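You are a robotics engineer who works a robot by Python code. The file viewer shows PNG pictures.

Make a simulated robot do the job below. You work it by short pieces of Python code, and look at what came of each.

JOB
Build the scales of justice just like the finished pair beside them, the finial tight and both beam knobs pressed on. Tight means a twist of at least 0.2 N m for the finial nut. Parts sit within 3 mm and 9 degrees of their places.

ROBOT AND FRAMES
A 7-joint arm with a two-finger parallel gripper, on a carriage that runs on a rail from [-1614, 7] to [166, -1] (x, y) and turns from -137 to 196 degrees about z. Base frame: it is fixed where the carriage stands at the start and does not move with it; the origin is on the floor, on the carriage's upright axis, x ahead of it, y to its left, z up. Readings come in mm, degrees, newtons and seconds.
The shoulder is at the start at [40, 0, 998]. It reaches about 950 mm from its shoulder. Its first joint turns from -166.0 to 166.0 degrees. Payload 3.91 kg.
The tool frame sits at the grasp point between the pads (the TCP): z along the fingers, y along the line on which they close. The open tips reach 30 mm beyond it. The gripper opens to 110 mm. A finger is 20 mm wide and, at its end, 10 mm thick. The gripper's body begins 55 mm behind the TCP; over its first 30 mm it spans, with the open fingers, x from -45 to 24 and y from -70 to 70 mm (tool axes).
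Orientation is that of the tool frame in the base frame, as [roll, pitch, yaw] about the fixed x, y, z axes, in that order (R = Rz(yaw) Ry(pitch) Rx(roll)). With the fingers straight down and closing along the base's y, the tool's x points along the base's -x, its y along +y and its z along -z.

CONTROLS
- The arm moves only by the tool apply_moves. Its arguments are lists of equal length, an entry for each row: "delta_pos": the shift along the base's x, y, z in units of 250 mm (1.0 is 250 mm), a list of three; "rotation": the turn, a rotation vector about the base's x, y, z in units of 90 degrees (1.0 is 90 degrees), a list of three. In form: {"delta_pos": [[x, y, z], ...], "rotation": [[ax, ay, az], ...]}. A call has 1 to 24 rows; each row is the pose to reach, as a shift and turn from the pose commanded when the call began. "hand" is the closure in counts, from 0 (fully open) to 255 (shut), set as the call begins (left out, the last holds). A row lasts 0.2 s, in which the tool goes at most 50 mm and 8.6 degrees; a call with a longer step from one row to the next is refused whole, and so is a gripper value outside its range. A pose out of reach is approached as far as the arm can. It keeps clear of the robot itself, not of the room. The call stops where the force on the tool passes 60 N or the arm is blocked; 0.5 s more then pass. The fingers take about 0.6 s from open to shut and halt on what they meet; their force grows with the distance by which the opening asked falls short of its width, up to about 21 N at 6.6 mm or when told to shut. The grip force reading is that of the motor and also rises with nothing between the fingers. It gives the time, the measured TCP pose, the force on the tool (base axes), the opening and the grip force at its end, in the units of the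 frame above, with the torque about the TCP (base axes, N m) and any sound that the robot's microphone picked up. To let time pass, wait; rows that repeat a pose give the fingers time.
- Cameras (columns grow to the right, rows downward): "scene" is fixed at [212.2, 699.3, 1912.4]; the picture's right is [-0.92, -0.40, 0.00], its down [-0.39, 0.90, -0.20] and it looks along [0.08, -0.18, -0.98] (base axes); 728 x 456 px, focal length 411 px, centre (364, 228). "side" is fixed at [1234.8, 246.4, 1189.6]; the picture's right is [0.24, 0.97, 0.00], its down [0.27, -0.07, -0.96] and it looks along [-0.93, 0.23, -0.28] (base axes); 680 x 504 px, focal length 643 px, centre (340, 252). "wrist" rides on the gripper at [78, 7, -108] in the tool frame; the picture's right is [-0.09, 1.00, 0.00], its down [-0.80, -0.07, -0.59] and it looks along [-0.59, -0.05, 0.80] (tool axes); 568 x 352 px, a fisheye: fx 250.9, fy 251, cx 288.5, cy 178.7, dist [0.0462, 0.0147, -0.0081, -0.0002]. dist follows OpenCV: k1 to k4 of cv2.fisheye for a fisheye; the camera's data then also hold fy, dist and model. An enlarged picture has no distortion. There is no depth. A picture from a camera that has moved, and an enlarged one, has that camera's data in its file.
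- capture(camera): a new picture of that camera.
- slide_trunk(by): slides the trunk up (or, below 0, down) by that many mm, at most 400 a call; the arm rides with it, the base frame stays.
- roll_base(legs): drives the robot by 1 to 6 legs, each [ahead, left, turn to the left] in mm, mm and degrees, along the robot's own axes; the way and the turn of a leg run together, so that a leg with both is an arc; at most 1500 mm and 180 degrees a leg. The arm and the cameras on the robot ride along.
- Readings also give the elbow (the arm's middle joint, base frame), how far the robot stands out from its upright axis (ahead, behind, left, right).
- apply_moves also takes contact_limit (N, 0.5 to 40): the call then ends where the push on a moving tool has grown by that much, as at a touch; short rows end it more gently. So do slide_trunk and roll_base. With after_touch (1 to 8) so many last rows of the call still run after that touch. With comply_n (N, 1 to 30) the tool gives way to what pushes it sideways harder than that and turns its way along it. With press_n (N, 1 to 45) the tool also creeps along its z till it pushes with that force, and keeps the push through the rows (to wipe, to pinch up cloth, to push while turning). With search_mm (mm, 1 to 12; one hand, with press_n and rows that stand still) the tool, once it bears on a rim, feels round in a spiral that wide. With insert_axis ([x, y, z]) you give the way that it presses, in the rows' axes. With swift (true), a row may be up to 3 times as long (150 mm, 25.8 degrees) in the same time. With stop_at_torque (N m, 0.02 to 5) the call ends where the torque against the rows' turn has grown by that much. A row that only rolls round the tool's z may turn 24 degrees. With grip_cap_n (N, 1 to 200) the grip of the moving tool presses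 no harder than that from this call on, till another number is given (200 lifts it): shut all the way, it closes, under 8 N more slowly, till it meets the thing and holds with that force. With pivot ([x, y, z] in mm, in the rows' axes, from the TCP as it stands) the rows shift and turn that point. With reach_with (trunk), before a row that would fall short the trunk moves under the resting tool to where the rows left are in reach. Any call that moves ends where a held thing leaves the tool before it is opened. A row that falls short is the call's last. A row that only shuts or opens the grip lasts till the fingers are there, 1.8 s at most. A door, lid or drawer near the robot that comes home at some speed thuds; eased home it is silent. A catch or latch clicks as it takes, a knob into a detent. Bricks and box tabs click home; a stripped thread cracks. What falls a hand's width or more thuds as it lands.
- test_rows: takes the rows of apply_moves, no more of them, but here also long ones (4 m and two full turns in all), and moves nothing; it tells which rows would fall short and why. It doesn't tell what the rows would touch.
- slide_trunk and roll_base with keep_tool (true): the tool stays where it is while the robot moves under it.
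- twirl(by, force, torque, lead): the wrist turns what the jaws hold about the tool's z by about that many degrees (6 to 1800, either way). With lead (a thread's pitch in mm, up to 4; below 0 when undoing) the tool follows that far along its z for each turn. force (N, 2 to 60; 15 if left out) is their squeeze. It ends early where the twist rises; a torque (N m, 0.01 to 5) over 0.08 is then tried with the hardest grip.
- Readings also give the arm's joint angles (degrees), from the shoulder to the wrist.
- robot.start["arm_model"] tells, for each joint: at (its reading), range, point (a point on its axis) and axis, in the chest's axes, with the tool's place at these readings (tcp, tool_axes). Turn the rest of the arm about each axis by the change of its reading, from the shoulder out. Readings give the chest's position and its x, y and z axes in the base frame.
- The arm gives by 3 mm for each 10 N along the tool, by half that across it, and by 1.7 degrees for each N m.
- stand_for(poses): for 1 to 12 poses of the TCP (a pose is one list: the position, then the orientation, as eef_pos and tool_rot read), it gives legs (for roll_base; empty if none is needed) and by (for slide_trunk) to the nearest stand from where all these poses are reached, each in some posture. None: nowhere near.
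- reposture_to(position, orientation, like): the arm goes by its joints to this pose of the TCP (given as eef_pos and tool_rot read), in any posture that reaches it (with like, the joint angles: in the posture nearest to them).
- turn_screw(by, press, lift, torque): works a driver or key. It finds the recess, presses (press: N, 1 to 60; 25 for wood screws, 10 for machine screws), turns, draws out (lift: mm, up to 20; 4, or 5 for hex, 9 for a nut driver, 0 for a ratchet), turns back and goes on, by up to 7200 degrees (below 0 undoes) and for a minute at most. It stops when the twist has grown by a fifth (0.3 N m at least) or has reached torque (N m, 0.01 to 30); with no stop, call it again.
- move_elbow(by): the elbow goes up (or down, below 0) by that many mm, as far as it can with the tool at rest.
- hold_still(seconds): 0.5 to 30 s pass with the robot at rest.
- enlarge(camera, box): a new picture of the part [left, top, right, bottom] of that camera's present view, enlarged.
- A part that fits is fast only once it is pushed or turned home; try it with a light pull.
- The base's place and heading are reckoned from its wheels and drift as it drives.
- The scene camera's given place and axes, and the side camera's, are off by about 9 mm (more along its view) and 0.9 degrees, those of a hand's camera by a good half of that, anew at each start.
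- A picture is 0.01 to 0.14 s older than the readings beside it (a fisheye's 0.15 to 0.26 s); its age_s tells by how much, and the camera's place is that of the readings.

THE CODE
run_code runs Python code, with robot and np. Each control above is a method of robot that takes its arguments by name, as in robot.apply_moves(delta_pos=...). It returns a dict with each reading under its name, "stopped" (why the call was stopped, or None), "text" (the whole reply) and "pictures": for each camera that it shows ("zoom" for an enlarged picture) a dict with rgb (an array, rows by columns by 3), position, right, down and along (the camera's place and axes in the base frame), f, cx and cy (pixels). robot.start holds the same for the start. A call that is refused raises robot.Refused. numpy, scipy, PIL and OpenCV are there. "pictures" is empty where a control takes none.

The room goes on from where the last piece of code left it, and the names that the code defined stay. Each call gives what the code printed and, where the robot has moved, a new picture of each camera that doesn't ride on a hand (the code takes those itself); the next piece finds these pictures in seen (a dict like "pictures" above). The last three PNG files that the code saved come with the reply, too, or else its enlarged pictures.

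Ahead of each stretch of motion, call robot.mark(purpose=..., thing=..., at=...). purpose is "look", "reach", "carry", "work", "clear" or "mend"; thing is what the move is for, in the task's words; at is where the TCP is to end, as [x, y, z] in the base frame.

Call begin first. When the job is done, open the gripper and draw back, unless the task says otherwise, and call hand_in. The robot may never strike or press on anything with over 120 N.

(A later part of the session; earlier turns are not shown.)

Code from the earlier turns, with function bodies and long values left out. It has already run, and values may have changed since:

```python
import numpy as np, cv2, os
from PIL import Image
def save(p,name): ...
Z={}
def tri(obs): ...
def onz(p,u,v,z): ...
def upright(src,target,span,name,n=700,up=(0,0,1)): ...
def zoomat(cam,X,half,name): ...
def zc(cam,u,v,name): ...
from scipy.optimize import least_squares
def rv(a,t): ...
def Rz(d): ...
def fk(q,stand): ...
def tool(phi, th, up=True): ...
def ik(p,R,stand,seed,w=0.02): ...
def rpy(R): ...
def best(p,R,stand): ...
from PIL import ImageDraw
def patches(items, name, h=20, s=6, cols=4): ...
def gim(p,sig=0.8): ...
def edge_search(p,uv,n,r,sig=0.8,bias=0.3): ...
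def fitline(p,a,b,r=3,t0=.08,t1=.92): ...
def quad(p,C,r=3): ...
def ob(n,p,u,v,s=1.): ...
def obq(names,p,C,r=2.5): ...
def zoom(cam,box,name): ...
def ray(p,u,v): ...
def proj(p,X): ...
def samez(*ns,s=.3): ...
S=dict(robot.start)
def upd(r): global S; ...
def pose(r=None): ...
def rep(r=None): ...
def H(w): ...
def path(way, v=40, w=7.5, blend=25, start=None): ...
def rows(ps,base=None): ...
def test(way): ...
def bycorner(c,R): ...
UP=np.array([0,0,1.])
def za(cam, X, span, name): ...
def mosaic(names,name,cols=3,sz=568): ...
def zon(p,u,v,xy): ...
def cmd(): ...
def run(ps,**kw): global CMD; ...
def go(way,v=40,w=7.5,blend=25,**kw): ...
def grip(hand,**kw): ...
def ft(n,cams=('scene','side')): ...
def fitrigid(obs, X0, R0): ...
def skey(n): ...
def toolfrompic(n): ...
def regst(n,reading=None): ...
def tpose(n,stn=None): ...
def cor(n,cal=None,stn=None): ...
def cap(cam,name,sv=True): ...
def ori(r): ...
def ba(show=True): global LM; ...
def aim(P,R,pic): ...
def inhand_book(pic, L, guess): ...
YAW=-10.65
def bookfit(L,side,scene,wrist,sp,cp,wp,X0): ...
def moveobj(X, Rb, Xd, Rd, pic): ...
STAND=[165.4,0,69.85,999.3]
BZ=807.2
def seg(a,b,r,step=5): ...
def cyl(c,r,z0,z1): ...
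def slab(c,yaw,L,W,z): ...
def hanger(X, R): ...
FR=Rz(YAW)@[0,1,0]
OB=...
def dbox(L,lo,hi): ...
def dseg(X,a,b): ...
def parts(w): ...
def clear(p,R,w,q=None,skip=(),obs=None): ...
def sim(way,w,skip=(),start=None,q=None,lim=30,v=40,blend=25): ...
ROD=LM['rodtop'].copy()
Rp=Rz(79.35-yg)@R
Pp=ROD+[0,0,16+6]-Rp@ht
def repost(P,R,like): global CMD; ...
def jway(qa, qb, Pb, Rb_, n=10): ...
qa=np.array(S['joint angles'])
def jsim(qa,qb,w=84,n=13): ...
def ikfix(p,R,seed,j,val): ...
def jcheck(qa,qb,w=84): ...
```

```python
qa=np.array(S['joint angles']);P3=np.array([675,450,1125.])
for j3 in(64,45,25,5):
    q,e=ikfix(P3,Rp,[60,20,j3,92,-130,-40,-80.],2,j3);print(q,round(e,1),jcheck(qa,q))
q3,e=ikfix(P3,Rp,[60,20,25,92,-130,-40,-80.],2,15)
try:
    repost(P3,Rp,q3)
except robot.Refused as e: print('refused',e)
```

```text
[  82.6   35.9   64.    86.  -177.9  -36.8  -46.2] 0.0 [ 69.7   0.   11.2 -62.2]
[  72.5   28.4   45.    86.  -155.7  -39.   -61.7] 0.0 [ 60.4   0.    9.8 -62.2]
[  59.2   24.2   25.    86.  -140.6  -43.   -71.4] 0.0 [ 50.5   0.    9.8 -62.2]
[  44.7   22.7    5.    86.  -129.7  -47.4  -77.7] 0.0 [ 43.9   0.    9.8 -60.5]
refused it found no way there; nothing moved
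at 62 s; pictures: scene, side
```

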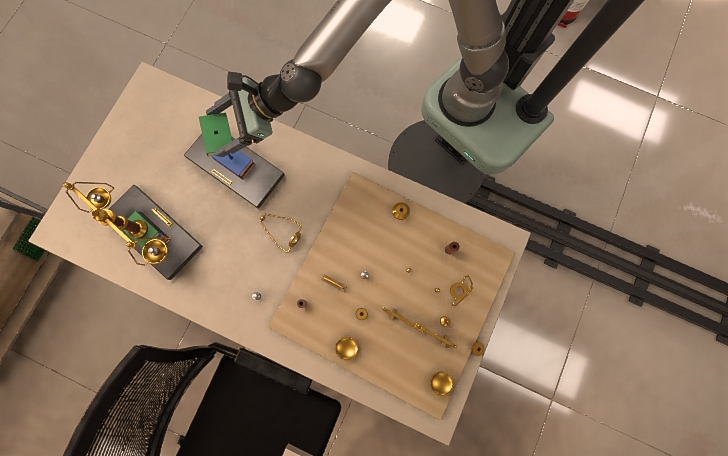

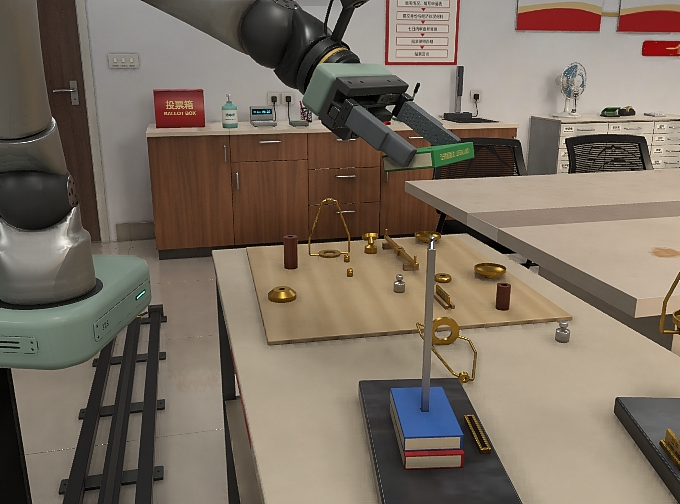

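```python
def jrows(qa,qb,n):
    c,Rc=cmd();pa,Ra,_=fk(qa,STAND);out=[]
    for s in np.linspace(0,1,n+1)[1:]:
        p,R_,_=fk(qa+(qb-qa)*s,STAND);out.append((c+p-pa,R_@Ra.T@Rc))
    return out
qb=qa+[7,0,0,0,0,-45,0]
way=jrows(qa,qb,6);print([w[0] for w in way],rpy(way[-1][1]))
q=sim(way,84,blend=5)
ps=path(way,blend=5,start=cmd())
q=sim([(P3,Rp),(Pp,Rp),(Pp-[0,0,188],Rp)],84,start=way[-1],q=q)
print(robot.test_rows(**rows(ps+[(P3,Rp),(Pp,Rp),(Pp-[0,0,188],Rp)],cmd()))['text'])
```

```text
[array([ 611.9,  491.5, 1122.8]), array([ 602.4,  501.2, 1127.3]), array([ 591.6,  509. , 1133.4]), array([ 579.8,  514.7, 1141.1]), array([ 567.1,  518.2, 1150.2]), array([ 553.8,  519.2, 1160.5])] [-132.2  -63.3   29.7]
7 rows; ik err 0.1 margin 40 jump 8 q [ 86.6  27.   72.7 107.1 -99.4 -15.  -93.5] {}
12 rows; ik err 0.1 margin 15 jump 14 q [  71.9   51.5   44.6   95.3 -148.4  -15.6  -87.6] {'rod': (19.1, 'cam', 11), 'books': (4.7, 'tip+', 11)}
every row is in reach
at 62 s; pictures: scene, side
```

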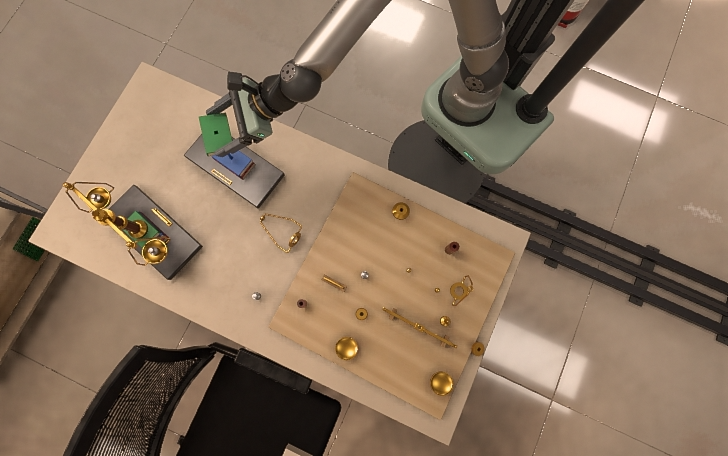

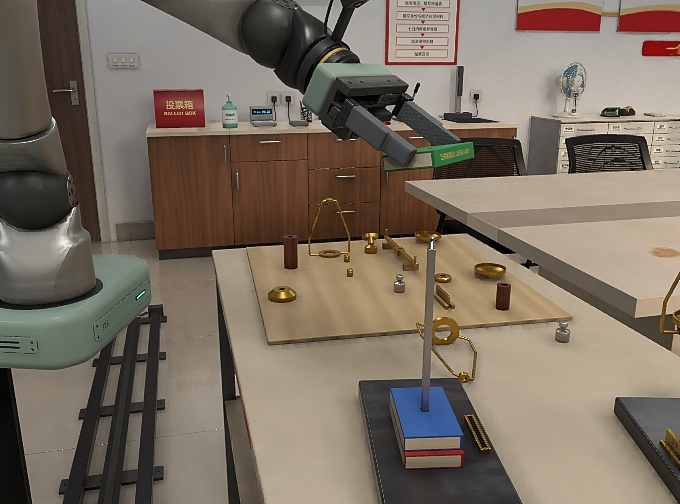

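```python
upd(robot.move_elbow(by=25));rep();print(S['elbow'],S['chest position'])
qa=np.array(S['joint angles'])
qb=qa+[9,0,0,0,0,-qa[5]-25,0]
way=jrows(qa,qb,5);print([w[0] for w in way],rpy(way[-1][1]))
q=sim(way,84,blend=5)
q=sim([(P3,Rp),(Pp,Rp),(Pp-[0,0,188],Rp)],84,start=way[-1],q=q)
```

```text
t 62.6 pos [ 621.6  479.3 1119.2] rot [179.8 -59.8  40.1] F [ 0.3 -0.1 -0.6] T [-0.01, 0.03, 0.01] w 83.0 ff 21.0 q [ 65.2  17.4  50.5 106.7 -90.8  18.7 -94.2] stop None
[313.4, 78.0, 1354.3] [164.1, -0.4, 998.2]
[array([ 613.8,  489.8, 1123.1]), array([ 605.9,  497.4, 1128.5]), array([ 596.3,  502.5, 1136.1]), array([ 585.5,  504.8, 1145.7]), array([ 573.7,  504.1, 1157.2])] [-134.   -62.8   28.3]
7 rows; ik err 0.2 margin 40 jump 8 q [ 82.7  21.3  62.3 107.1 -93.9 -20.2 -94.5] {}
12 rows; ik err 0.1 margin 18 jump 15 q [  70.7   50.6   42.6   95.3 -143.3  -16.3  -91.7] {'rod': (19.1, 'cam', 11), 'books': (4.7, 'tip+', 11)}
at 63 s; pictures: scene, side
```

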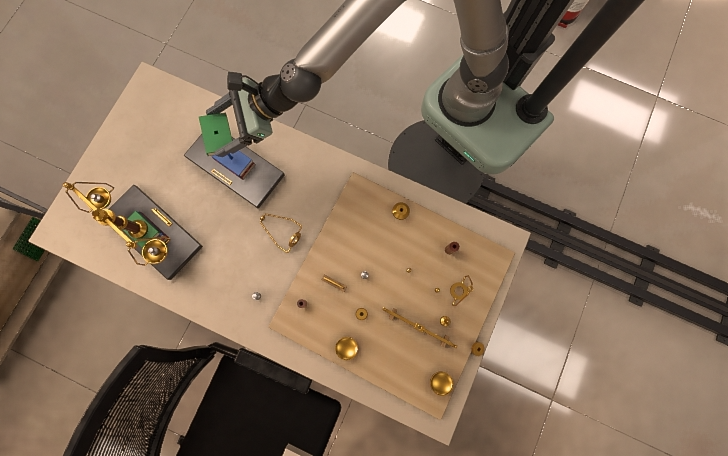

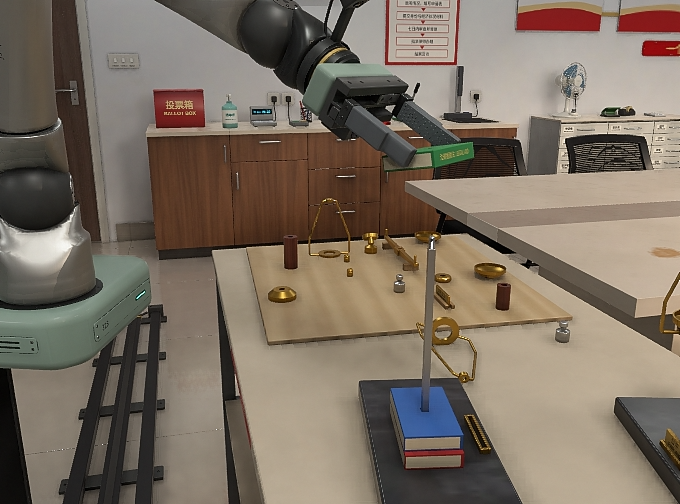

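```python
qb=qa+[7,0,0,0,0,-qa[5]-19,0]
way=jrows(qa,qb,5)
go(way,blend=5,w=8)
print(S['elbow'])
```

```text
t 64.1 pos [ 578.4  509.8 1148.2] rot [-141.3  -62.5   31.4] F [ 0.4 -0.6 -1.1] T [0.02, -0.01, 0.01] w 83.0 ff 20.6 q [ 71.1  17.   49.1 106.7 -90.1 -19.4 -94.6] stop None
    joints allow a turn about the tool's z of: [260.0, -140.0]
   err [ 2.8 -0.5 -0.9] [-0.3 -0.2 -0.2]
[314.0, 60.2, 1353.7]
at 64 s; pictures: scene, side
```

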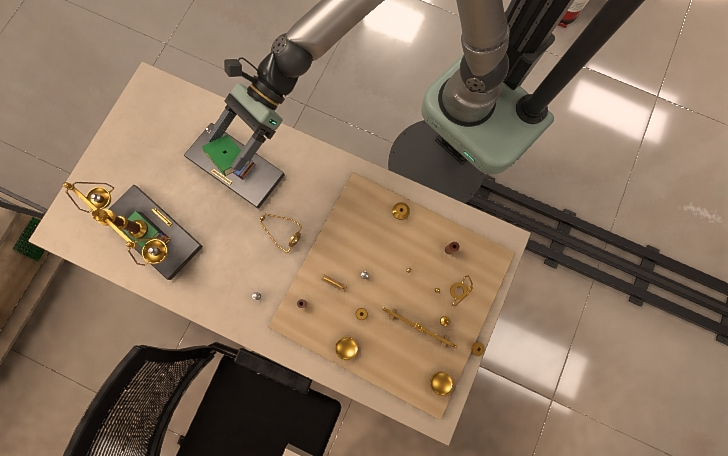

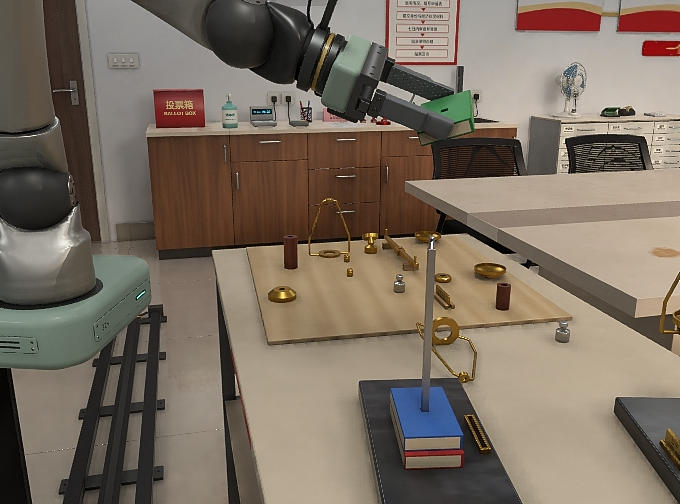

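```python
Pc=Pp-[2,0,-1]
way=[(Pc+[-8,4,35],Rp),(Pc,Rp)]
q=sim(way+[(Pp-[0,0,188],Rp)],84)
robot.mark(purpose='carry',thing='green book',at=(Pp-[0,0,188]).tolist())
go(way,v=30,w=6,blend=15)
cap('wrist','wr',False);za('wrist',ROD+[0,0,20],120,'wr_r');za('side',ROD+[0,0,10],110,'sr_r');za('scene',ROD+[0,0,15],200,'cr_r');
```

```text
11 rows; ik err 0.1 margin 24 jump 16 q [  67.7   48.6   37.7   95.3 -133.   -18.4  -99.6] {'rod': (19.1, 'cam', 10), 'books': (4.7, 'tip+', 10)}
t 66.1 pos [ 696.6  454.6 1073.7] rot [-179.6  -49.7   78.8] F [-0.1  1.1 -0.8] T [-0.02, 0.01, 0.0] w 83.0 ff 20.5 q [  59.8   29.9   26.3   86.  -140.8  -38.5  -74.9] stop None
    joints allow a turn about the tool's z of: [260.0, -110.0]
   err [ 3.8 -0.9  0. ] [-0.4  0.  -0.5]
at 66 s; pictures: scene, side, wr_r.png, sr_r.png, cr_r.png
```

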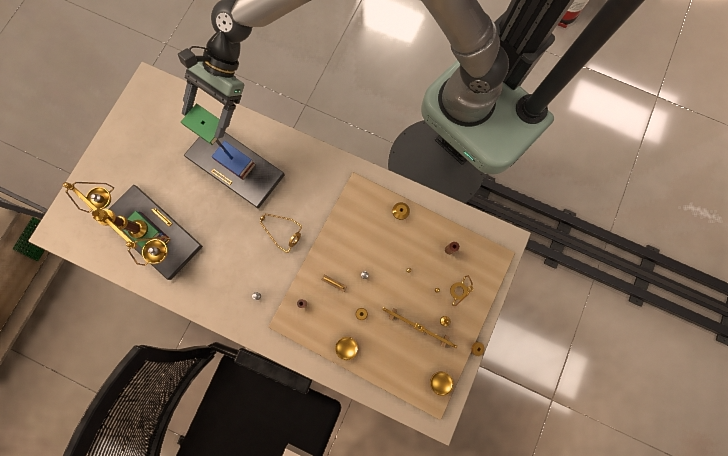

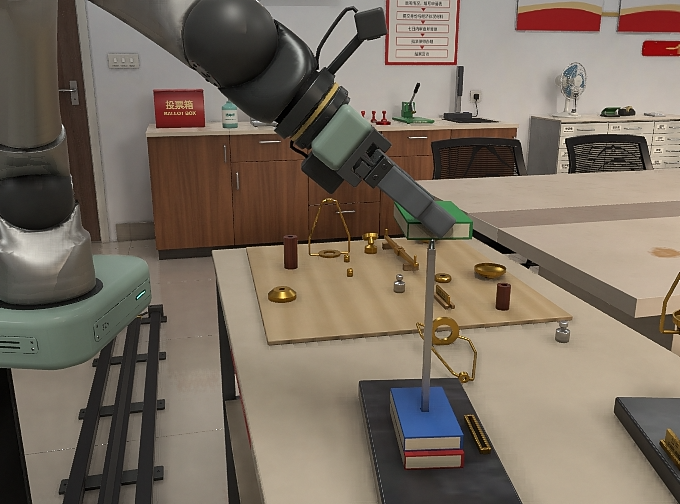

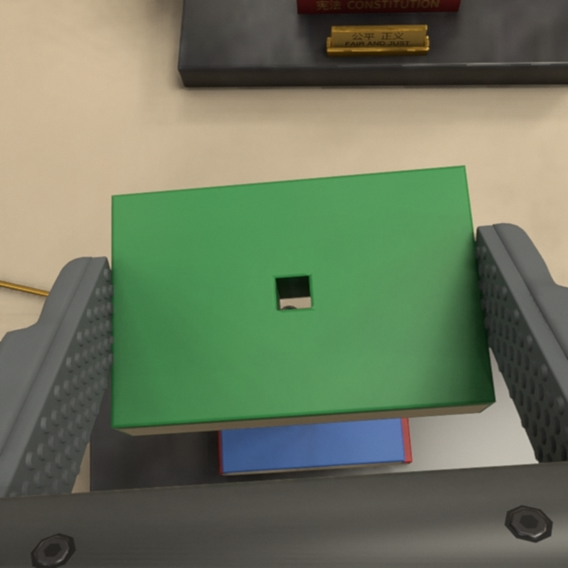

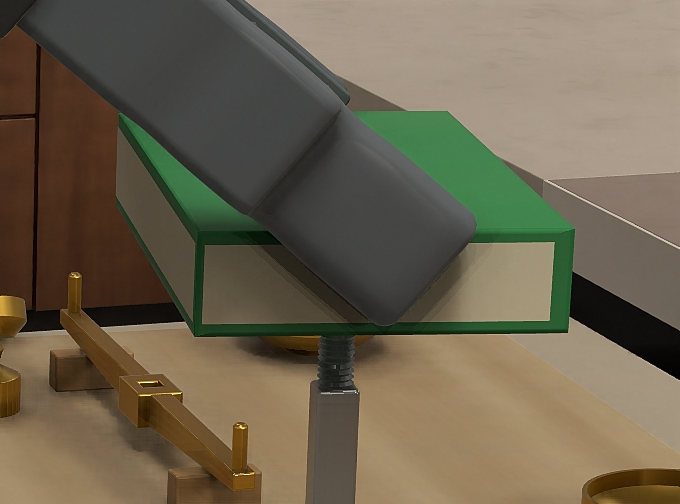

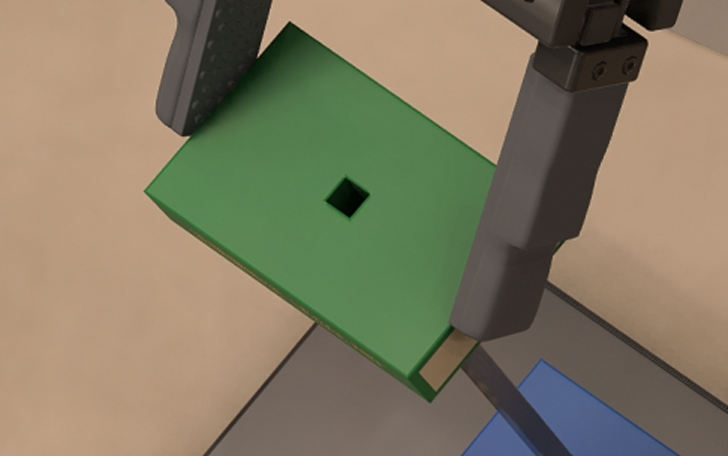

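```python
X,Rb=bookfit(84,{'1':(575,229),'2':(197,232),'3':(119,113),'4':(448,111),'1b':(568,332),'2b':(194,336)},{'1':(144,191),'2':(290,21),'4':(408,376),'h':(347.5,197.5)},{},'sr_r','cr_r','wr_r',ROD+[0,0,23])
print(X-ROD)
a,B=moveobj(X,Rb,ROD+[0,0,16+2],Rz(YAW),'wr')
go([(a,B),(a+[0,0,-11],B)],v=5,w=2.5,blend=1,contact_limit=7)
cap('wrist','ws',False);za('wrist',ROD,50,'ws_r');za('side',ROD,110,'ss_r');
```

```text
[('sr_r', [-0.9, -0.7]), ('sr_r', [1.2, -0.4]), ('sr_r', [-0.4, 0.1]), ('sr_r', [-1.2, -0.2]), ('sr_r', [-0.8, 0.7]), ('sr_r', [0.4, 0.6]), ('cr_r', [-0.0, -0.1]), ('cr_r', [-0.2, 0.0]), ('cr_r', [-1.1, 1.0]), ('cr_r', [0.3, -0.2])]
[ 700.3  470.5 1060.2] [ -0.3   0.  -11.1] 0.30448361901753174
[ 2.2 -3.  24.6]
t 67.7 pos [ 693.3  458.4 1055.1] rot [179.8 -50.   79.8] F [-0.2  0.6 -0.1] T [0.0, 0.01, 0.02] w 83.0 ff 20.7 q [  61.4   31.3   29.1   87.9 -140.9  -35.5  -77.1] stop None
    joints allow a turn about the tool's z of: [260.0, -110.0]
   err [ 2.5 -0.  -0.9] [-0.5 -0.3 -0.4]
at 68 s; pictures: scene, side, ws_r.png, ss_r.png
```

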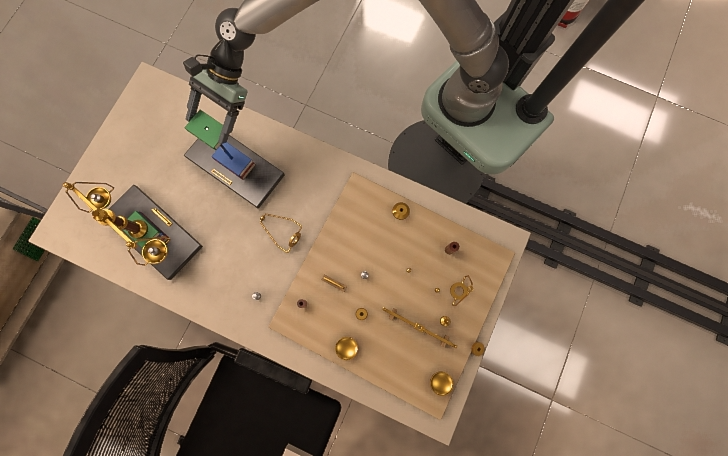

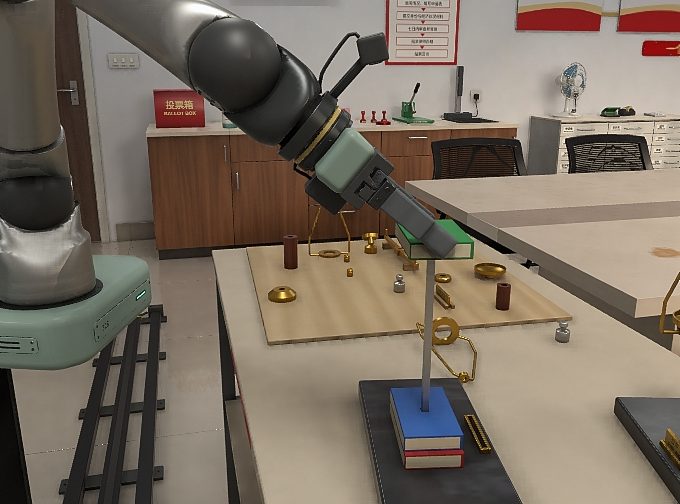

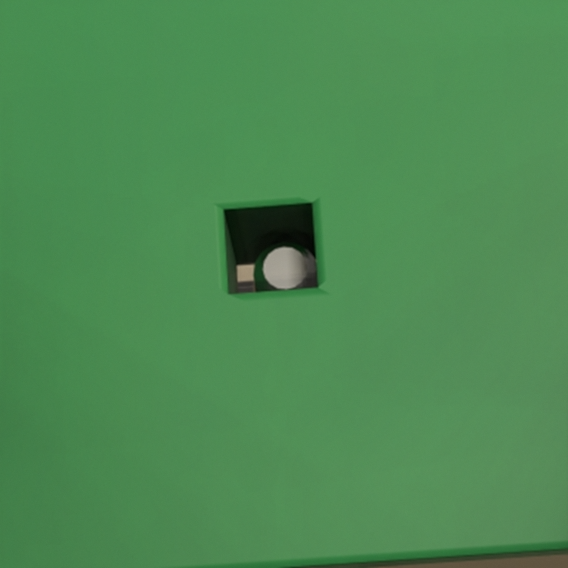

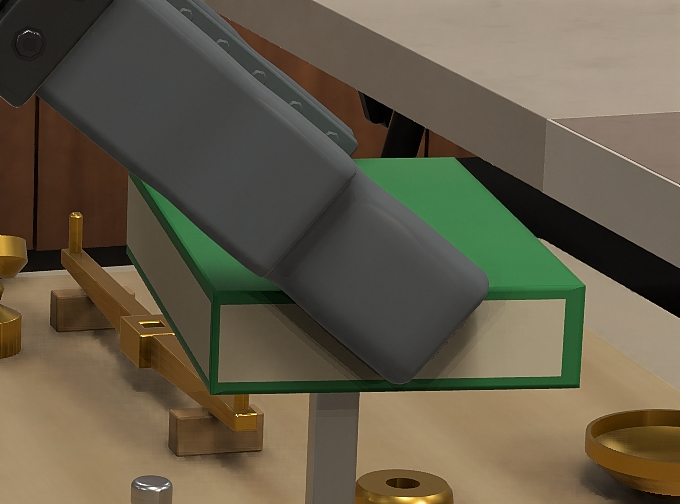

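```python
X,Rb=bookfit(84,{'1':(586,286),'2':(213,291),'4':(455,157),'1b':(580,388),'2b':(210,394)},{},{'h':(271.5,247.5)},'ss_r','cr_r','ws_r',ROD+[0,0,6])
tip=onz('ws_r',284.5,267.5,ROD[2]);h=onz('ws_r',271.5,247.5,X[2]);print(tip-h,ROD-X)
c,Rc=cmd();d=np.r_[(tip-h)[:2]*.85,0]
go([(c+d+[0,0,-.5],Rc),(c+d+[0,0,-4],Rc),(c+d+[0,0,-28],Rc)],v=5,blend=.5,contact_limit=10)
cap('wrist','wt',False);za('wrist',ROD-[0,0,10],50,'wt_r');
```

```text
[('ss_r', [-0.0, -0.2]), ('ss_r', [1.5, -0.3]), ('ss_r', [1.6, -0.4]), ('ss_r', [-0.6, 0.3]), ('ss_r', [0.8, -0.2]), ('ws_r', [2.4, 16.3])]
[ 697.8  474.2 1041. ] [ -0.3  -0.2 -10.9] 1.4223480764121916
[ 0.8 -0.3 -5.4] [ 0.3 -0.6 -5.4]
t 69.6 pos [ 693.9  457.5 1026. ] rot [179.7 -50.   79.8] F [ 2.2 -2.   0.2] T [-0.01, -0.04, -0.06] w 83.0 ff 20.9 q [  62.1   33.4   30.1   90.  -139.1  -32.4  -80.8] stop None
    joints allow a turn about the tool's z of: [270.0, -100.0]
   err [ 2.4 -0.6 -2. ] [-0.5 -0.4 -0.5]
at 70 s; pictures: scene, side, wt_r.png
```

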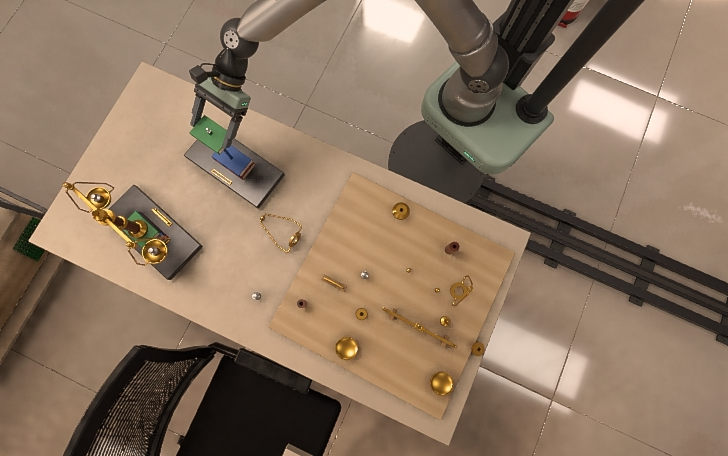

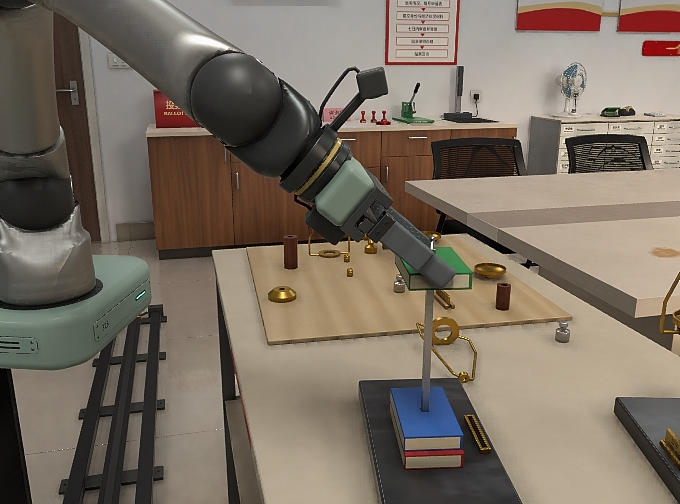

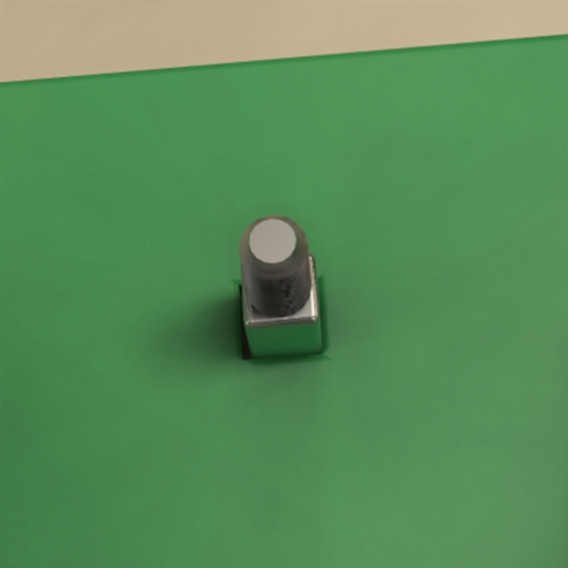

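```python
c,Rc=cmd();d=np.array([.5,-.4,0])
go([(c+d+[0,0,-10],Rc),(c+d+[0,0,-135],Rc)],v=20,blend=3)
c,Rc=cmd()
if abs(S['contact_force'][2])<8: go([(c+[0,0,-12],Rc)],v=4,contact_limit=6)
za('side',[699,473,860],130,'sp_r');cap('wrist','wu');za('wrist',ROD*[1,1,0]+55*FR+[0,0,827],90,'wu_slot')
```

```text
t 71.7 pos [694.1 457.6 892. ] rot [179.9 -50.1  79.9] F [-0.9  2.8  0.5] T [0.07, 0.05, 0.05] w 83.0 ff 21.1 q [  67.8   48.    38.2   95.  -134.8  -18.6  -97.7] stop None
    joints allow a turn about the tool's z of: [290.0, -90.0]
   err [ 2.1 -0.1 -1. ] [-0.4 -0.3 -0.2]
t 73.5 pos [694.  457.  884.2] rot [-180.   -50.2   79.8] F [1.2 2.3 0. ] T [0.02, 0.0, -0.06] w 83.0 ff 22.0 q [  68.2   49.1   38.9   95.2 -134.5  -17.7  -98.9] stop stopped in row 5: the force on the tool changed by as much as was asked; the commanded pose now lies on the row's line, as far along as the tool got
    joints allow a turn about the tool's z of: [290.0, -90.0] | stopped in row 5: the force on the tool changed by as much as was asked; the commanded pose now lies on the row's line, as far along as the tool got
at 73 s; pictures: scene, side, sp_r.png, wu.png, wu_slot.png
```

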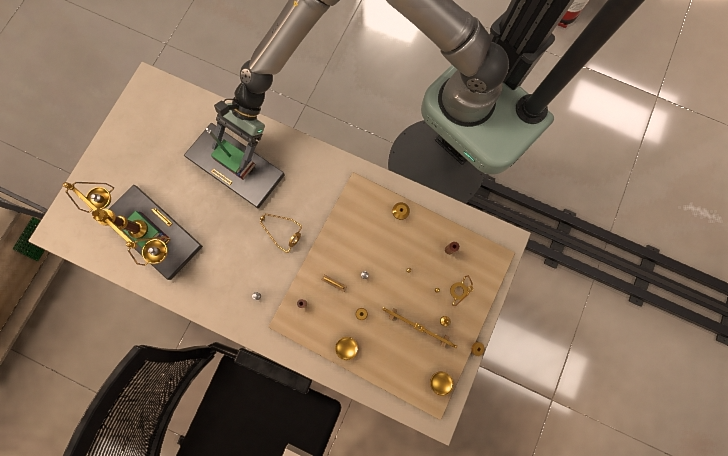

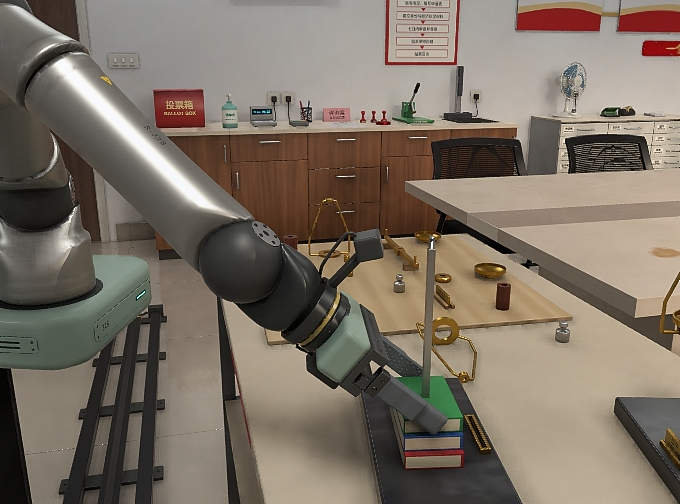

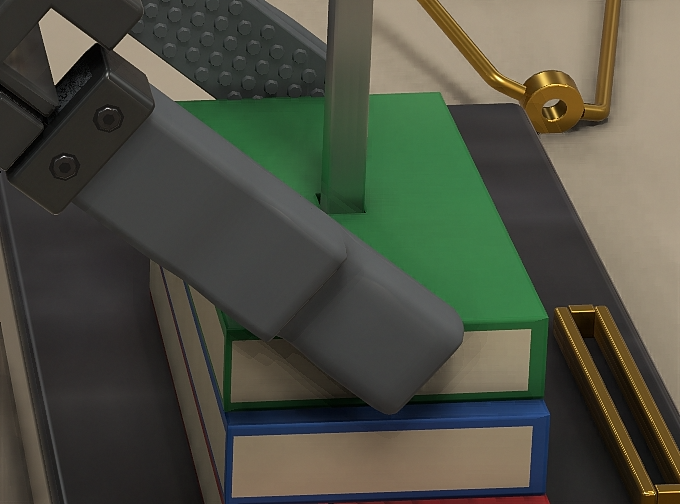

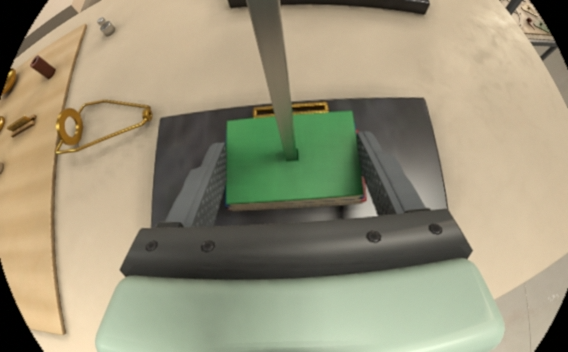

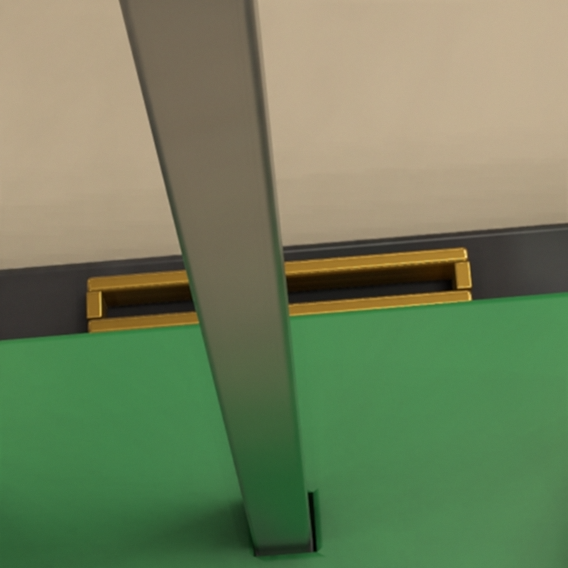

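```python
OB['books']=np.vstack([slab(ROD,YAW,84,56,869),slab(ROD,YAW,94,56,853),slab(ROD,YAW,104,56,837)])
za('wrist',[500,595,815],130,'wu_h2')
def hv(phi): return np.array([np.cos(np.radians(phi)),np.sin(np.radians(phi)),0])
CMD=(np.r_[c[:2],pose()[0][2]+1],Rc)
c,Rc=cmd()
for phi in(135,150):
    Rg=tool(phi,50);Pg=bycorner(np.r_[LM['foot'][:2],BZ+1.5],Rg)
    way=[(c-22*FR+[0,0,22],Rc),(c-75*FR+[-15,0,70],tool(88,50)),([430,400,960],tool(phi-20,50)),(Pg+[15,0,75],Rg),(Pg+[0,0,40],Rg)]
    q=sim(way+[(Pg,Rg)],70,skip=('foot',))
    Rp=tool(100,50);Pp=bycorner(ROD+[0,0,8],Rp)
    q=sim([(Pg+[0,0,50],Rg),([520,430,1070],tool(112,50)),(Pp+[-25,-5,14],Rp),(Pp,Rp),(Pp-[0,0,172],Rp)],44,skip=('foot',),start=(Pg,Rg),q=q)
```

```text
17 rows; ik err 0.0 margin 2 jump 10 q [  71.8   55.    65.5  144.5 -129.4   -2.2 -137.6] {'rod': (26.5, 'tip+', 0), 'books': (-0.8, 'tip+', 0)}
21 rows; ik err 0.0 margin 2 jump 9 q [  68.8   55.    41.1   81.4 -155.4  -40.3  -93.9] {'rod': (13.1, 'tip+', 14), 'books': (2.7, 'tip-', 20)}
17 rows; ik err 0.0 margin 10 jump 6 q [  62.6   47.1   55.4  136.8 -144.5  -22.  -130.1] {'rod': (26.5, 'tip+', 0), 'books': (-0.8, 'tip+', 0)}
21 rows; ik err 0.0 margin 10 jump 7 q [  68.1   54.4   39.7   81.4 -153.6  -40.6  -95. ] {'rod': (13.0, 'tip+', 14), 'books': (2.7, 'tip-', 20)}
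at 73 s; pictures: wu_h2.png
```

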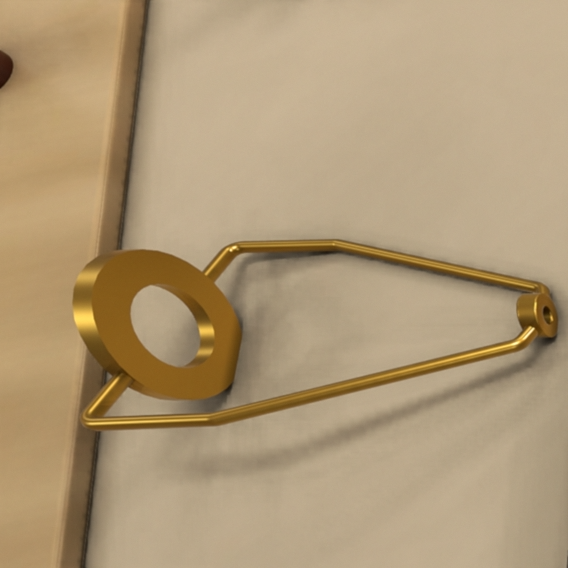

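```python
for n,obs in {'pl1':[('c3',239.5,140),('wp_pl',368,209),('s6',204,319)],'pl2':[('c3',236,147),('wp_pl',354,199),('s6',212,318)],'pl3':[('c3',359,201),('wp_pl',194,378)],'pl4':[('c3',355,208),('wp_pl',180,369)]}.items():
    print(n,tri(obs[:2]))
print(tri([('c3',239.5,140),('s6',270,380)]),tri([('c3',359,201),('s6',204,319)]))
for n,obs in {'a':[('wu_slot',101,291),('s8',403,186)],'b':[('wu_slot',455,263),('s8',527,376)]}.items(): print(n,tri(obs))
for uv in[(101,291),(101,318),(455,263),(457,290)]: X_=onz('wu_slot',*uv,827.2);print(X_,Rz(-YAW)@(X_-ROD))
Rg=tool(177.6,50);Pg=bycorner([304,663,BZ+9],Rg)
way=[(c-22*FR+[0,0,22],Rc),(c-75*FR+[-15,0,70],tool(92,50)),([480,520,970],tool(135,50)),(Pg+[30,-10,80],tool(172,50)),(Pg+[0,0,40],Rg)]
q=sim(way+[(Pg,Rg)],94,skip=('plate',))
test(way+[(Pg,Rg)])
```

```text
pl1 (array([332.9, 660.7, 827. ]), [np.float64(0.24908615812600537), np.float64(0.2490861581264585)])
pl2 (array([333. , 664.1, 827.2]), [np.float64(0.259268936911595), np.float64(0.25926893691155883)])
pl3 (array([274. , 663.6, 828.4]), [np.float64(0.18804892890959188), np.float64(0.18804892890936073)])
pl4 (array([274.3, 666.8, 828.1]), [np.float64(0.03001597053016359), np.float64(0.03001597052985016)])
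(array([332.9, 660.7, 826.5]), [np.float64(0.20106824251196642), np.float64(0.20106824251220592)]) (array([274.1, 663.4, 826. ]), [np.float64(0.06569339331557462), np.float64(0.06569339331561666)])
a (array([679. , 533.2, 828.7]), [np.float64(3.174790888343633), np.float64(3.1747908883436127)])
b (array([737.6, 525.7, 827.1]), [np.float64(0.841145105110823), np.float64(0.8411451051108244)])
[679.1 537.8 827.2] [ -30.6   59.7 -208.4]
[678.1 532.9 827.2] [ -30.7   54.7 -208.4]
[737.7 526.6 827.2] [  29.1   59.4 -208.4]
[736.7 521.7 827.2] [  29.    54.5 -208.4]
18 rows; ik err 0.0 margin 0 jump 8 q [  20.4   68.5   33.4   56.9 -164.   -78.2 -115.1] {'rod': (27.1, 'cam', 0), 'books': (1.6, 'tip+', 0), 'short': (12.1, 'fin+', 17)}
every row is in reach
at 73 s; pictures: scene, side
```

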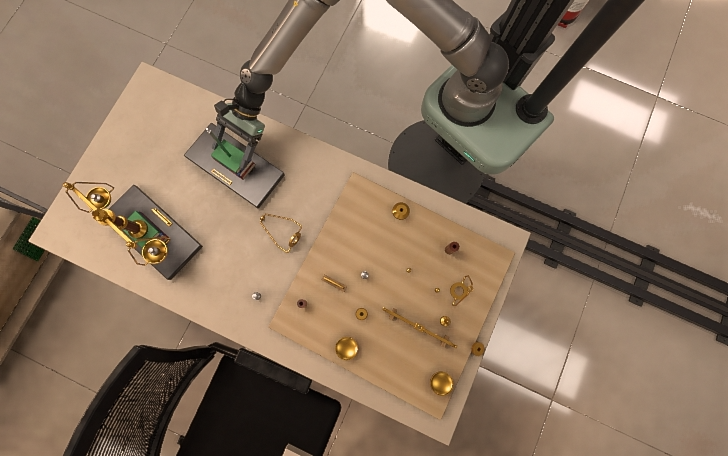

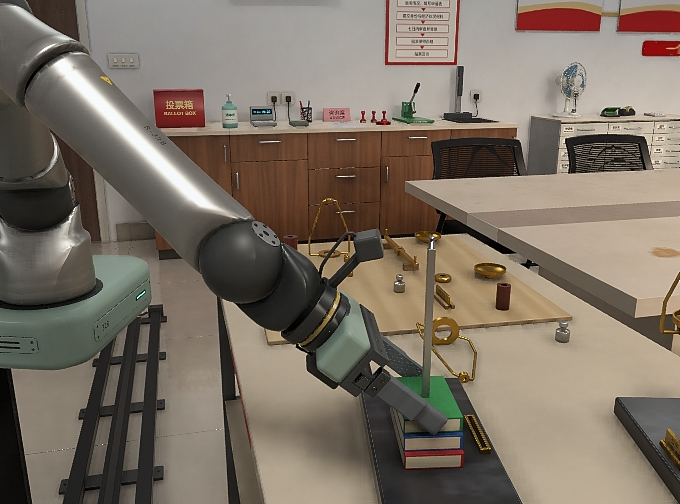

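```python
robot.mark(purpose='clear',thing='green book',at=(c-70*FR+[-10,0,50]).tolist())
grip(H(93))
go([(c-25*FR+[0,0,24],Rc),(c-65*FR+[-35,0,50],Rc)],v=35)
qa=np.array(S['joint angles'])
Rg=tool(20,50);Pg=bycorner(np.r_[LM['foot'][:2],BZ+1.5],Rg)
qb=qa+[-14,0,0,0,0,-qa[5]+18,0]
way=jrows(qa,qb,5);print([w[0] for w in way],rpy(way[-1][1]))
way+=[(Pg+[130,5,110],tool(15,52)),(Pg+[10,0,70],Rg),(Pg+[0,0,38],Rg)]
q=sim(way+[(Pg,Rg)],64,skip=('foot',),blend=15)
```

```text
t 74.2 pos [694.3 456.  884.3] rot [-180.   -50.2   79.8] F [0.  0.1 0.2] T [-0.03, 0.02, -0.01] w 92.9 ff 0.0 q [  68.4   49.1   39.1   95.5 -134.4  -17.5  -99.2] stop None
    mean force: [0.49, 0.29, -0.01] | joints allow a turn about the tool's z of: [290.0, -90.0]
   err [ 2.3 -1.7 -0.9] [-0.2 -0.3 -0.3]
t 75.7 pos [647.1 393.  932.7] rot [-180.   -50.3   79.8] F [ 0.4 -0.4 -0.9] T [0.02, -0.02, 0.02] w 92.9 ff 0.1 q [  81.2   38.4   46.8  109.8 -129.4  -18.5 -103.9] stop None
    joints allow a turn about the tool's z of: [290.0, -90.0]
   err [ 2.1 -0.8 -2.5] [-0.1 -0.3 -0.3]
[array([651.4, 407.7, 931.4]), array([656.9, 420.7, 929.8]), array([661.3, 432.8, 930.5]), array([664.5, 444. , 933.3]), array([666.2, 454.5, 938.3])] [147.4 -42.1  90.3]
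19 rows; ik err 0.0 margin 8 jump 10 q [  8.9  48.1  57.2 138.2 -92.   88.3 -12.6] {'rod': (7.0, 'tip+', 4), 'books': (28.1, 'tip-', 3), 'long': (29.5, 'body', 18)}
at 76 s; pictures: scene, side
```

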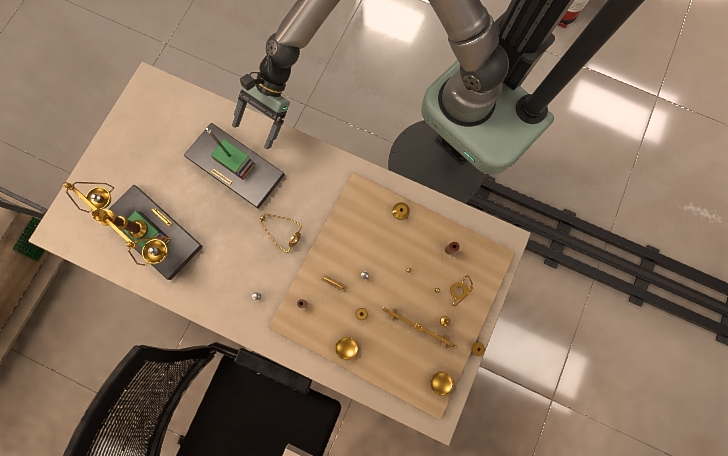

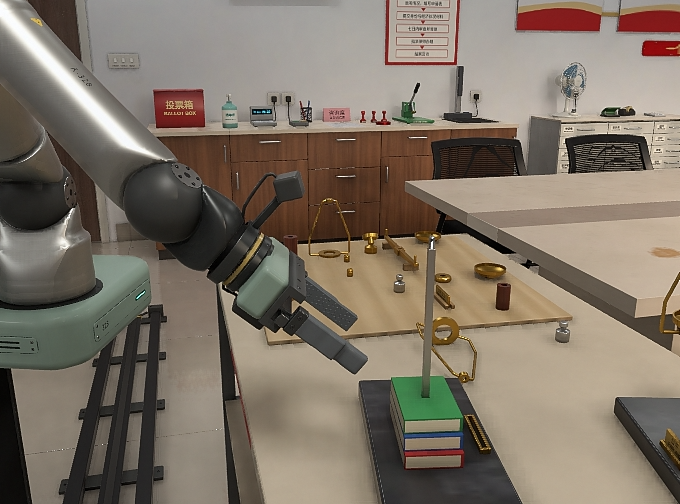

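```python
Rg=tool(-10,50);Pg=bycorner(np.r_[LM['foot'][:2],BZ+1.5],Rg)
qb=qa+[-26,-8,0,10,0,-qa[5]+16,0]
w1=jrows(qa,qb,5);print([w[0] for w in w1],rpy(w1[-1][1]))
way=w1+[(Pg+[170,30,115],tool(10,52)),(Pg+[10,0,70],Rg),(Pg+[0,0,38],Rg)]
q=sim(way+[(Pg,Rg)],64,skip=('foot',),blend=15)
ps=path(way,blend=15,start=cmd());print(robot.test_rows(**rows(ps,cmd()))['text'])
```

```text
[array([620.8, 424.3, 931. ]), array([594.9, 451.5, 929. ]), array([567.6, 475.3, 929.1]), array([539. , 496. , 931.6]), array([509.3, 513.6, 936.5])] [147.7 -36.5 107.7]
23 rows; ik err 0.0 margin 15 jump 8 q [  4.1  49.9  51.5 122.7 -70.4  91.2  -5.2] {'long': (19.3, 'wrist', 22)}
every row is in reach
at 76 s; pictures: scene, side
```

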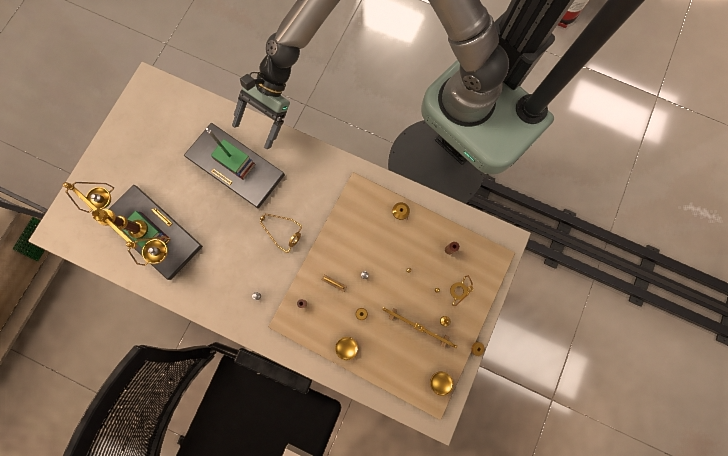

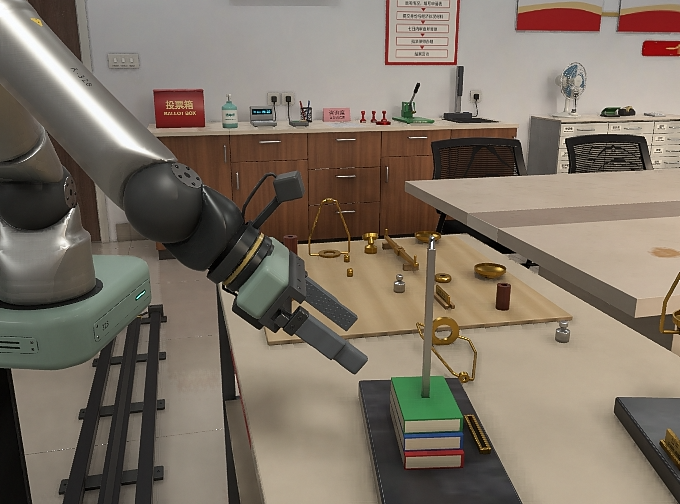

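```python
Rg=tool(8,50);Pg=bycorner(np.r_[LM['foot'][:2],BZ+1.5],Rg)
way=w1+[(Pg+[170,30,115],tool(20,52)),(Pg+[10,0,70],Rg),(Pg+[0,0,38],Rg)]
q=sim(way+[(Pg,Rg)],64,skip=('foot',),blend=15)
ps=path(way,blend=15,start=cmd())
robot.mark(purpose='reach',thing='brass foot of the column',at=Pg.tolist())
run(ps[:7],hand=H(64))
if S['joint angles'][5]>8 and CMD is not None:
    run(ps[7:])
    cap('wrist','wv',False);za('wrist',LM['foot'],100,'wv_f')
```

```text
22 rows; ik err 0.0 margin 11 jump 8 q [  5.4  47.6  53.7 131.9 -82.3  88.2  -9.6] {}
t 77.6 pos [490.3 500.8 937.3] rot [149.  -40.7  96.5] F [ 0.  -0.5 -0.1] T [-0.01, 0.01, -0.01] w 64.0 ff 0.2 q [  56.2   28.8   51.3  125.  -129.4   25.7  -91.3] stop None
    joints allow a turn about the tool's z of: [330.0, -120.0]
   err [ 2.6 -0.3 -1.5] [-0.1 -0.5 -0.3]
t 80.9 pos [207.  407.4 872.3] rot [179.7 -49.7   8.2] F [-0.8 -0.2  0.2] T [0.01, -0.02, -0.01] w 64.0 ff 0.0 q [  8.8  42.1  57.7 131.9 -78.5  87.7 -15. ] stop None
    joints allow a turn about the tool's z of: [190.0, -160.0]
   err [ 2.9  2.2 -1.3] [-0.2  0.3 -0. ]
at 81 s; pictures: scene, side, wv_f.png
```

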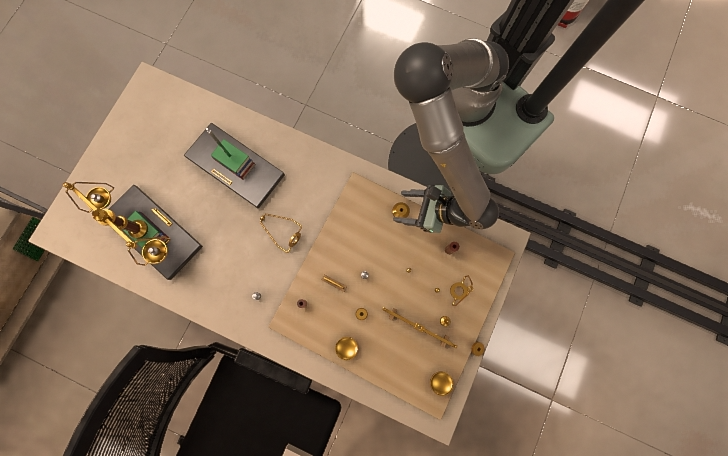

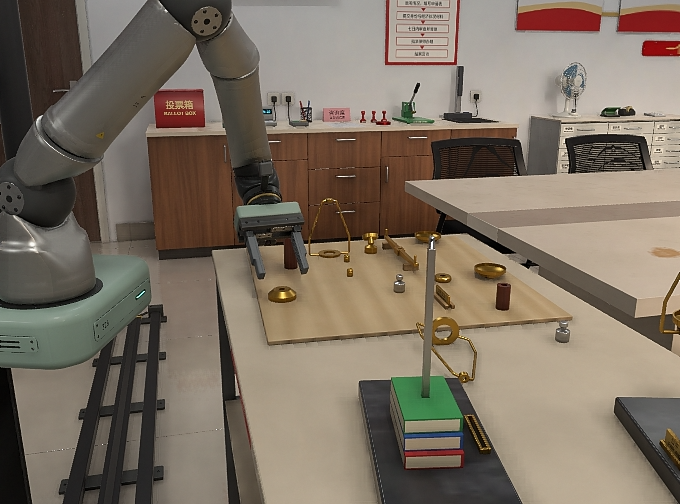

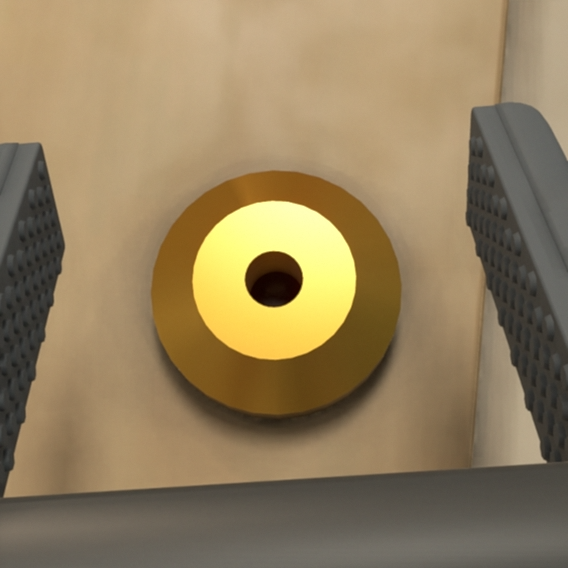

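```python
def circpts(X,r,n=UP,a0=0,a1=360,N=60):
    n=np.array(n,float);u=np.cross([0,1,0],n);u/=np.linalg.norm(u);v=np.cross(n,u);t=np.radians(np.linspace(a0,a1,N,endpoint=False))
    return np.array(X)+r*(np.cos(t)[:,None]*u+np.sin(t)[:,None]*v),-np.sin(t)[:,None]*u+np.cos(t)[:,None]*v
def edgepts(pic,Pn,Tn,r):
    uv=proj(pic,Pn);d=proj(pic,Pn+.05*Tn)-uv;d/=np.linalg.norm(d,axis=1)[:,None];nn=np.c_[-d[:,1],d[:,0]]
    e,g=edge_search(pic,uv,nn,r);return e,nn,g>max(4,.15*np.median(g))
def circ(pic,X,r,n=UP,arc=(0,360),rs=(10,4,2),fixr=False):
    X=np.array(X,float);n=np.array(n,float);u=np.cross([0,1,0],n);u/=np.linalg.norm(u);v=np.cross(n,u)
    for k in rs:
        e,nn,m=edgepts(pic,*circpts(X,r,n,*arc),k)
        def f(x): return ((proj(pic,circpts(X+x[0]*u+x[1]*v,r+(0 if fixr else x[2]),n,*arc)[0])-e)*nn).sum(1)[m]
        s=least_squares(f,[0,0,0],loss='cauchy',f_scale=.7);X=X+s.x[0]*u+s.x[1]*v;r+=0 if fixr else s.x[2]
    return X,r,np.median(np.abs(s.fun))
def draw(pic,curves,name=None):
    im=Image.fromarray(Z[pic]['rgb']);d=ImageDraw.Draw(im)
    for C in curves:
        for u,v in proj(pic,C): d.ellipse([u-.8,v-.8,u+.8,v+.8],fill=(0,255,255))
    im.save((name or pic)+'.png')
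zf=LM['foot'][2];X=onz('wv_f',274,279,zf);print(LM['foot'],X)
print(circ('wv_f',X,5.2),circ('wv_f',X,14.5),circ('wv_f',X-[0,0,9],23))
Xf=circ('wv_f',X,14.5)[0]
print('foot heights',zon('s10',413,119,LM['foot']+23*np.array([.99,-.13,0])),zon('s10',413,92,LM['foot']+23*np.array([.99,-.13,0])))
Pg=bycorner(np.r_[Xf[:2],BZ+1.3],Rg);a,B=aim(Pg,Rg,'wv');print(a-cmd()[0])
go([(a+[0,0,18],B),(a,B)],v=14,blend=8,contact_limit=6)
za('side',Xf,120,'sv_f')
```

```text
[220.5 407.5 823.3] [221.5 408.9 823.3]
(array([221.6, 409. , 823.3]), np.float64(5.308845622654319), np.float64(0.025490911505342887)) (array([221.7, 409. , 823.3]), np.float64(15.07232726135267), np.float64(0.03424218437719578)) (array([221.7, 409. , 814.3]), np.float64(24.159873878118827), np.float64(0.23432604692955966))
foot heights [243.1 403.4 807.3] [243.1 403.6 815.3]
[ -1.8  -1.  -37.3]
t 82.9 pos [203.3 404.4 834.5] rot [179.9 -50.2   8.1] F [-0.1 -0.8 -0.1] T [-0.01, 0.03, -0.02] w 64.0 ff 0.0 q [  5.3  47.9  53.7 131.8 -82.4  88.4  -9.6] stop None
    joints allow a turn about the tool's z of: [180.0, -160.0]
   err [ 1.   0.2 -1.8] [-0.2  0.  -0.1]
at 83 s; pictures: scene, side, sv_f.png
```

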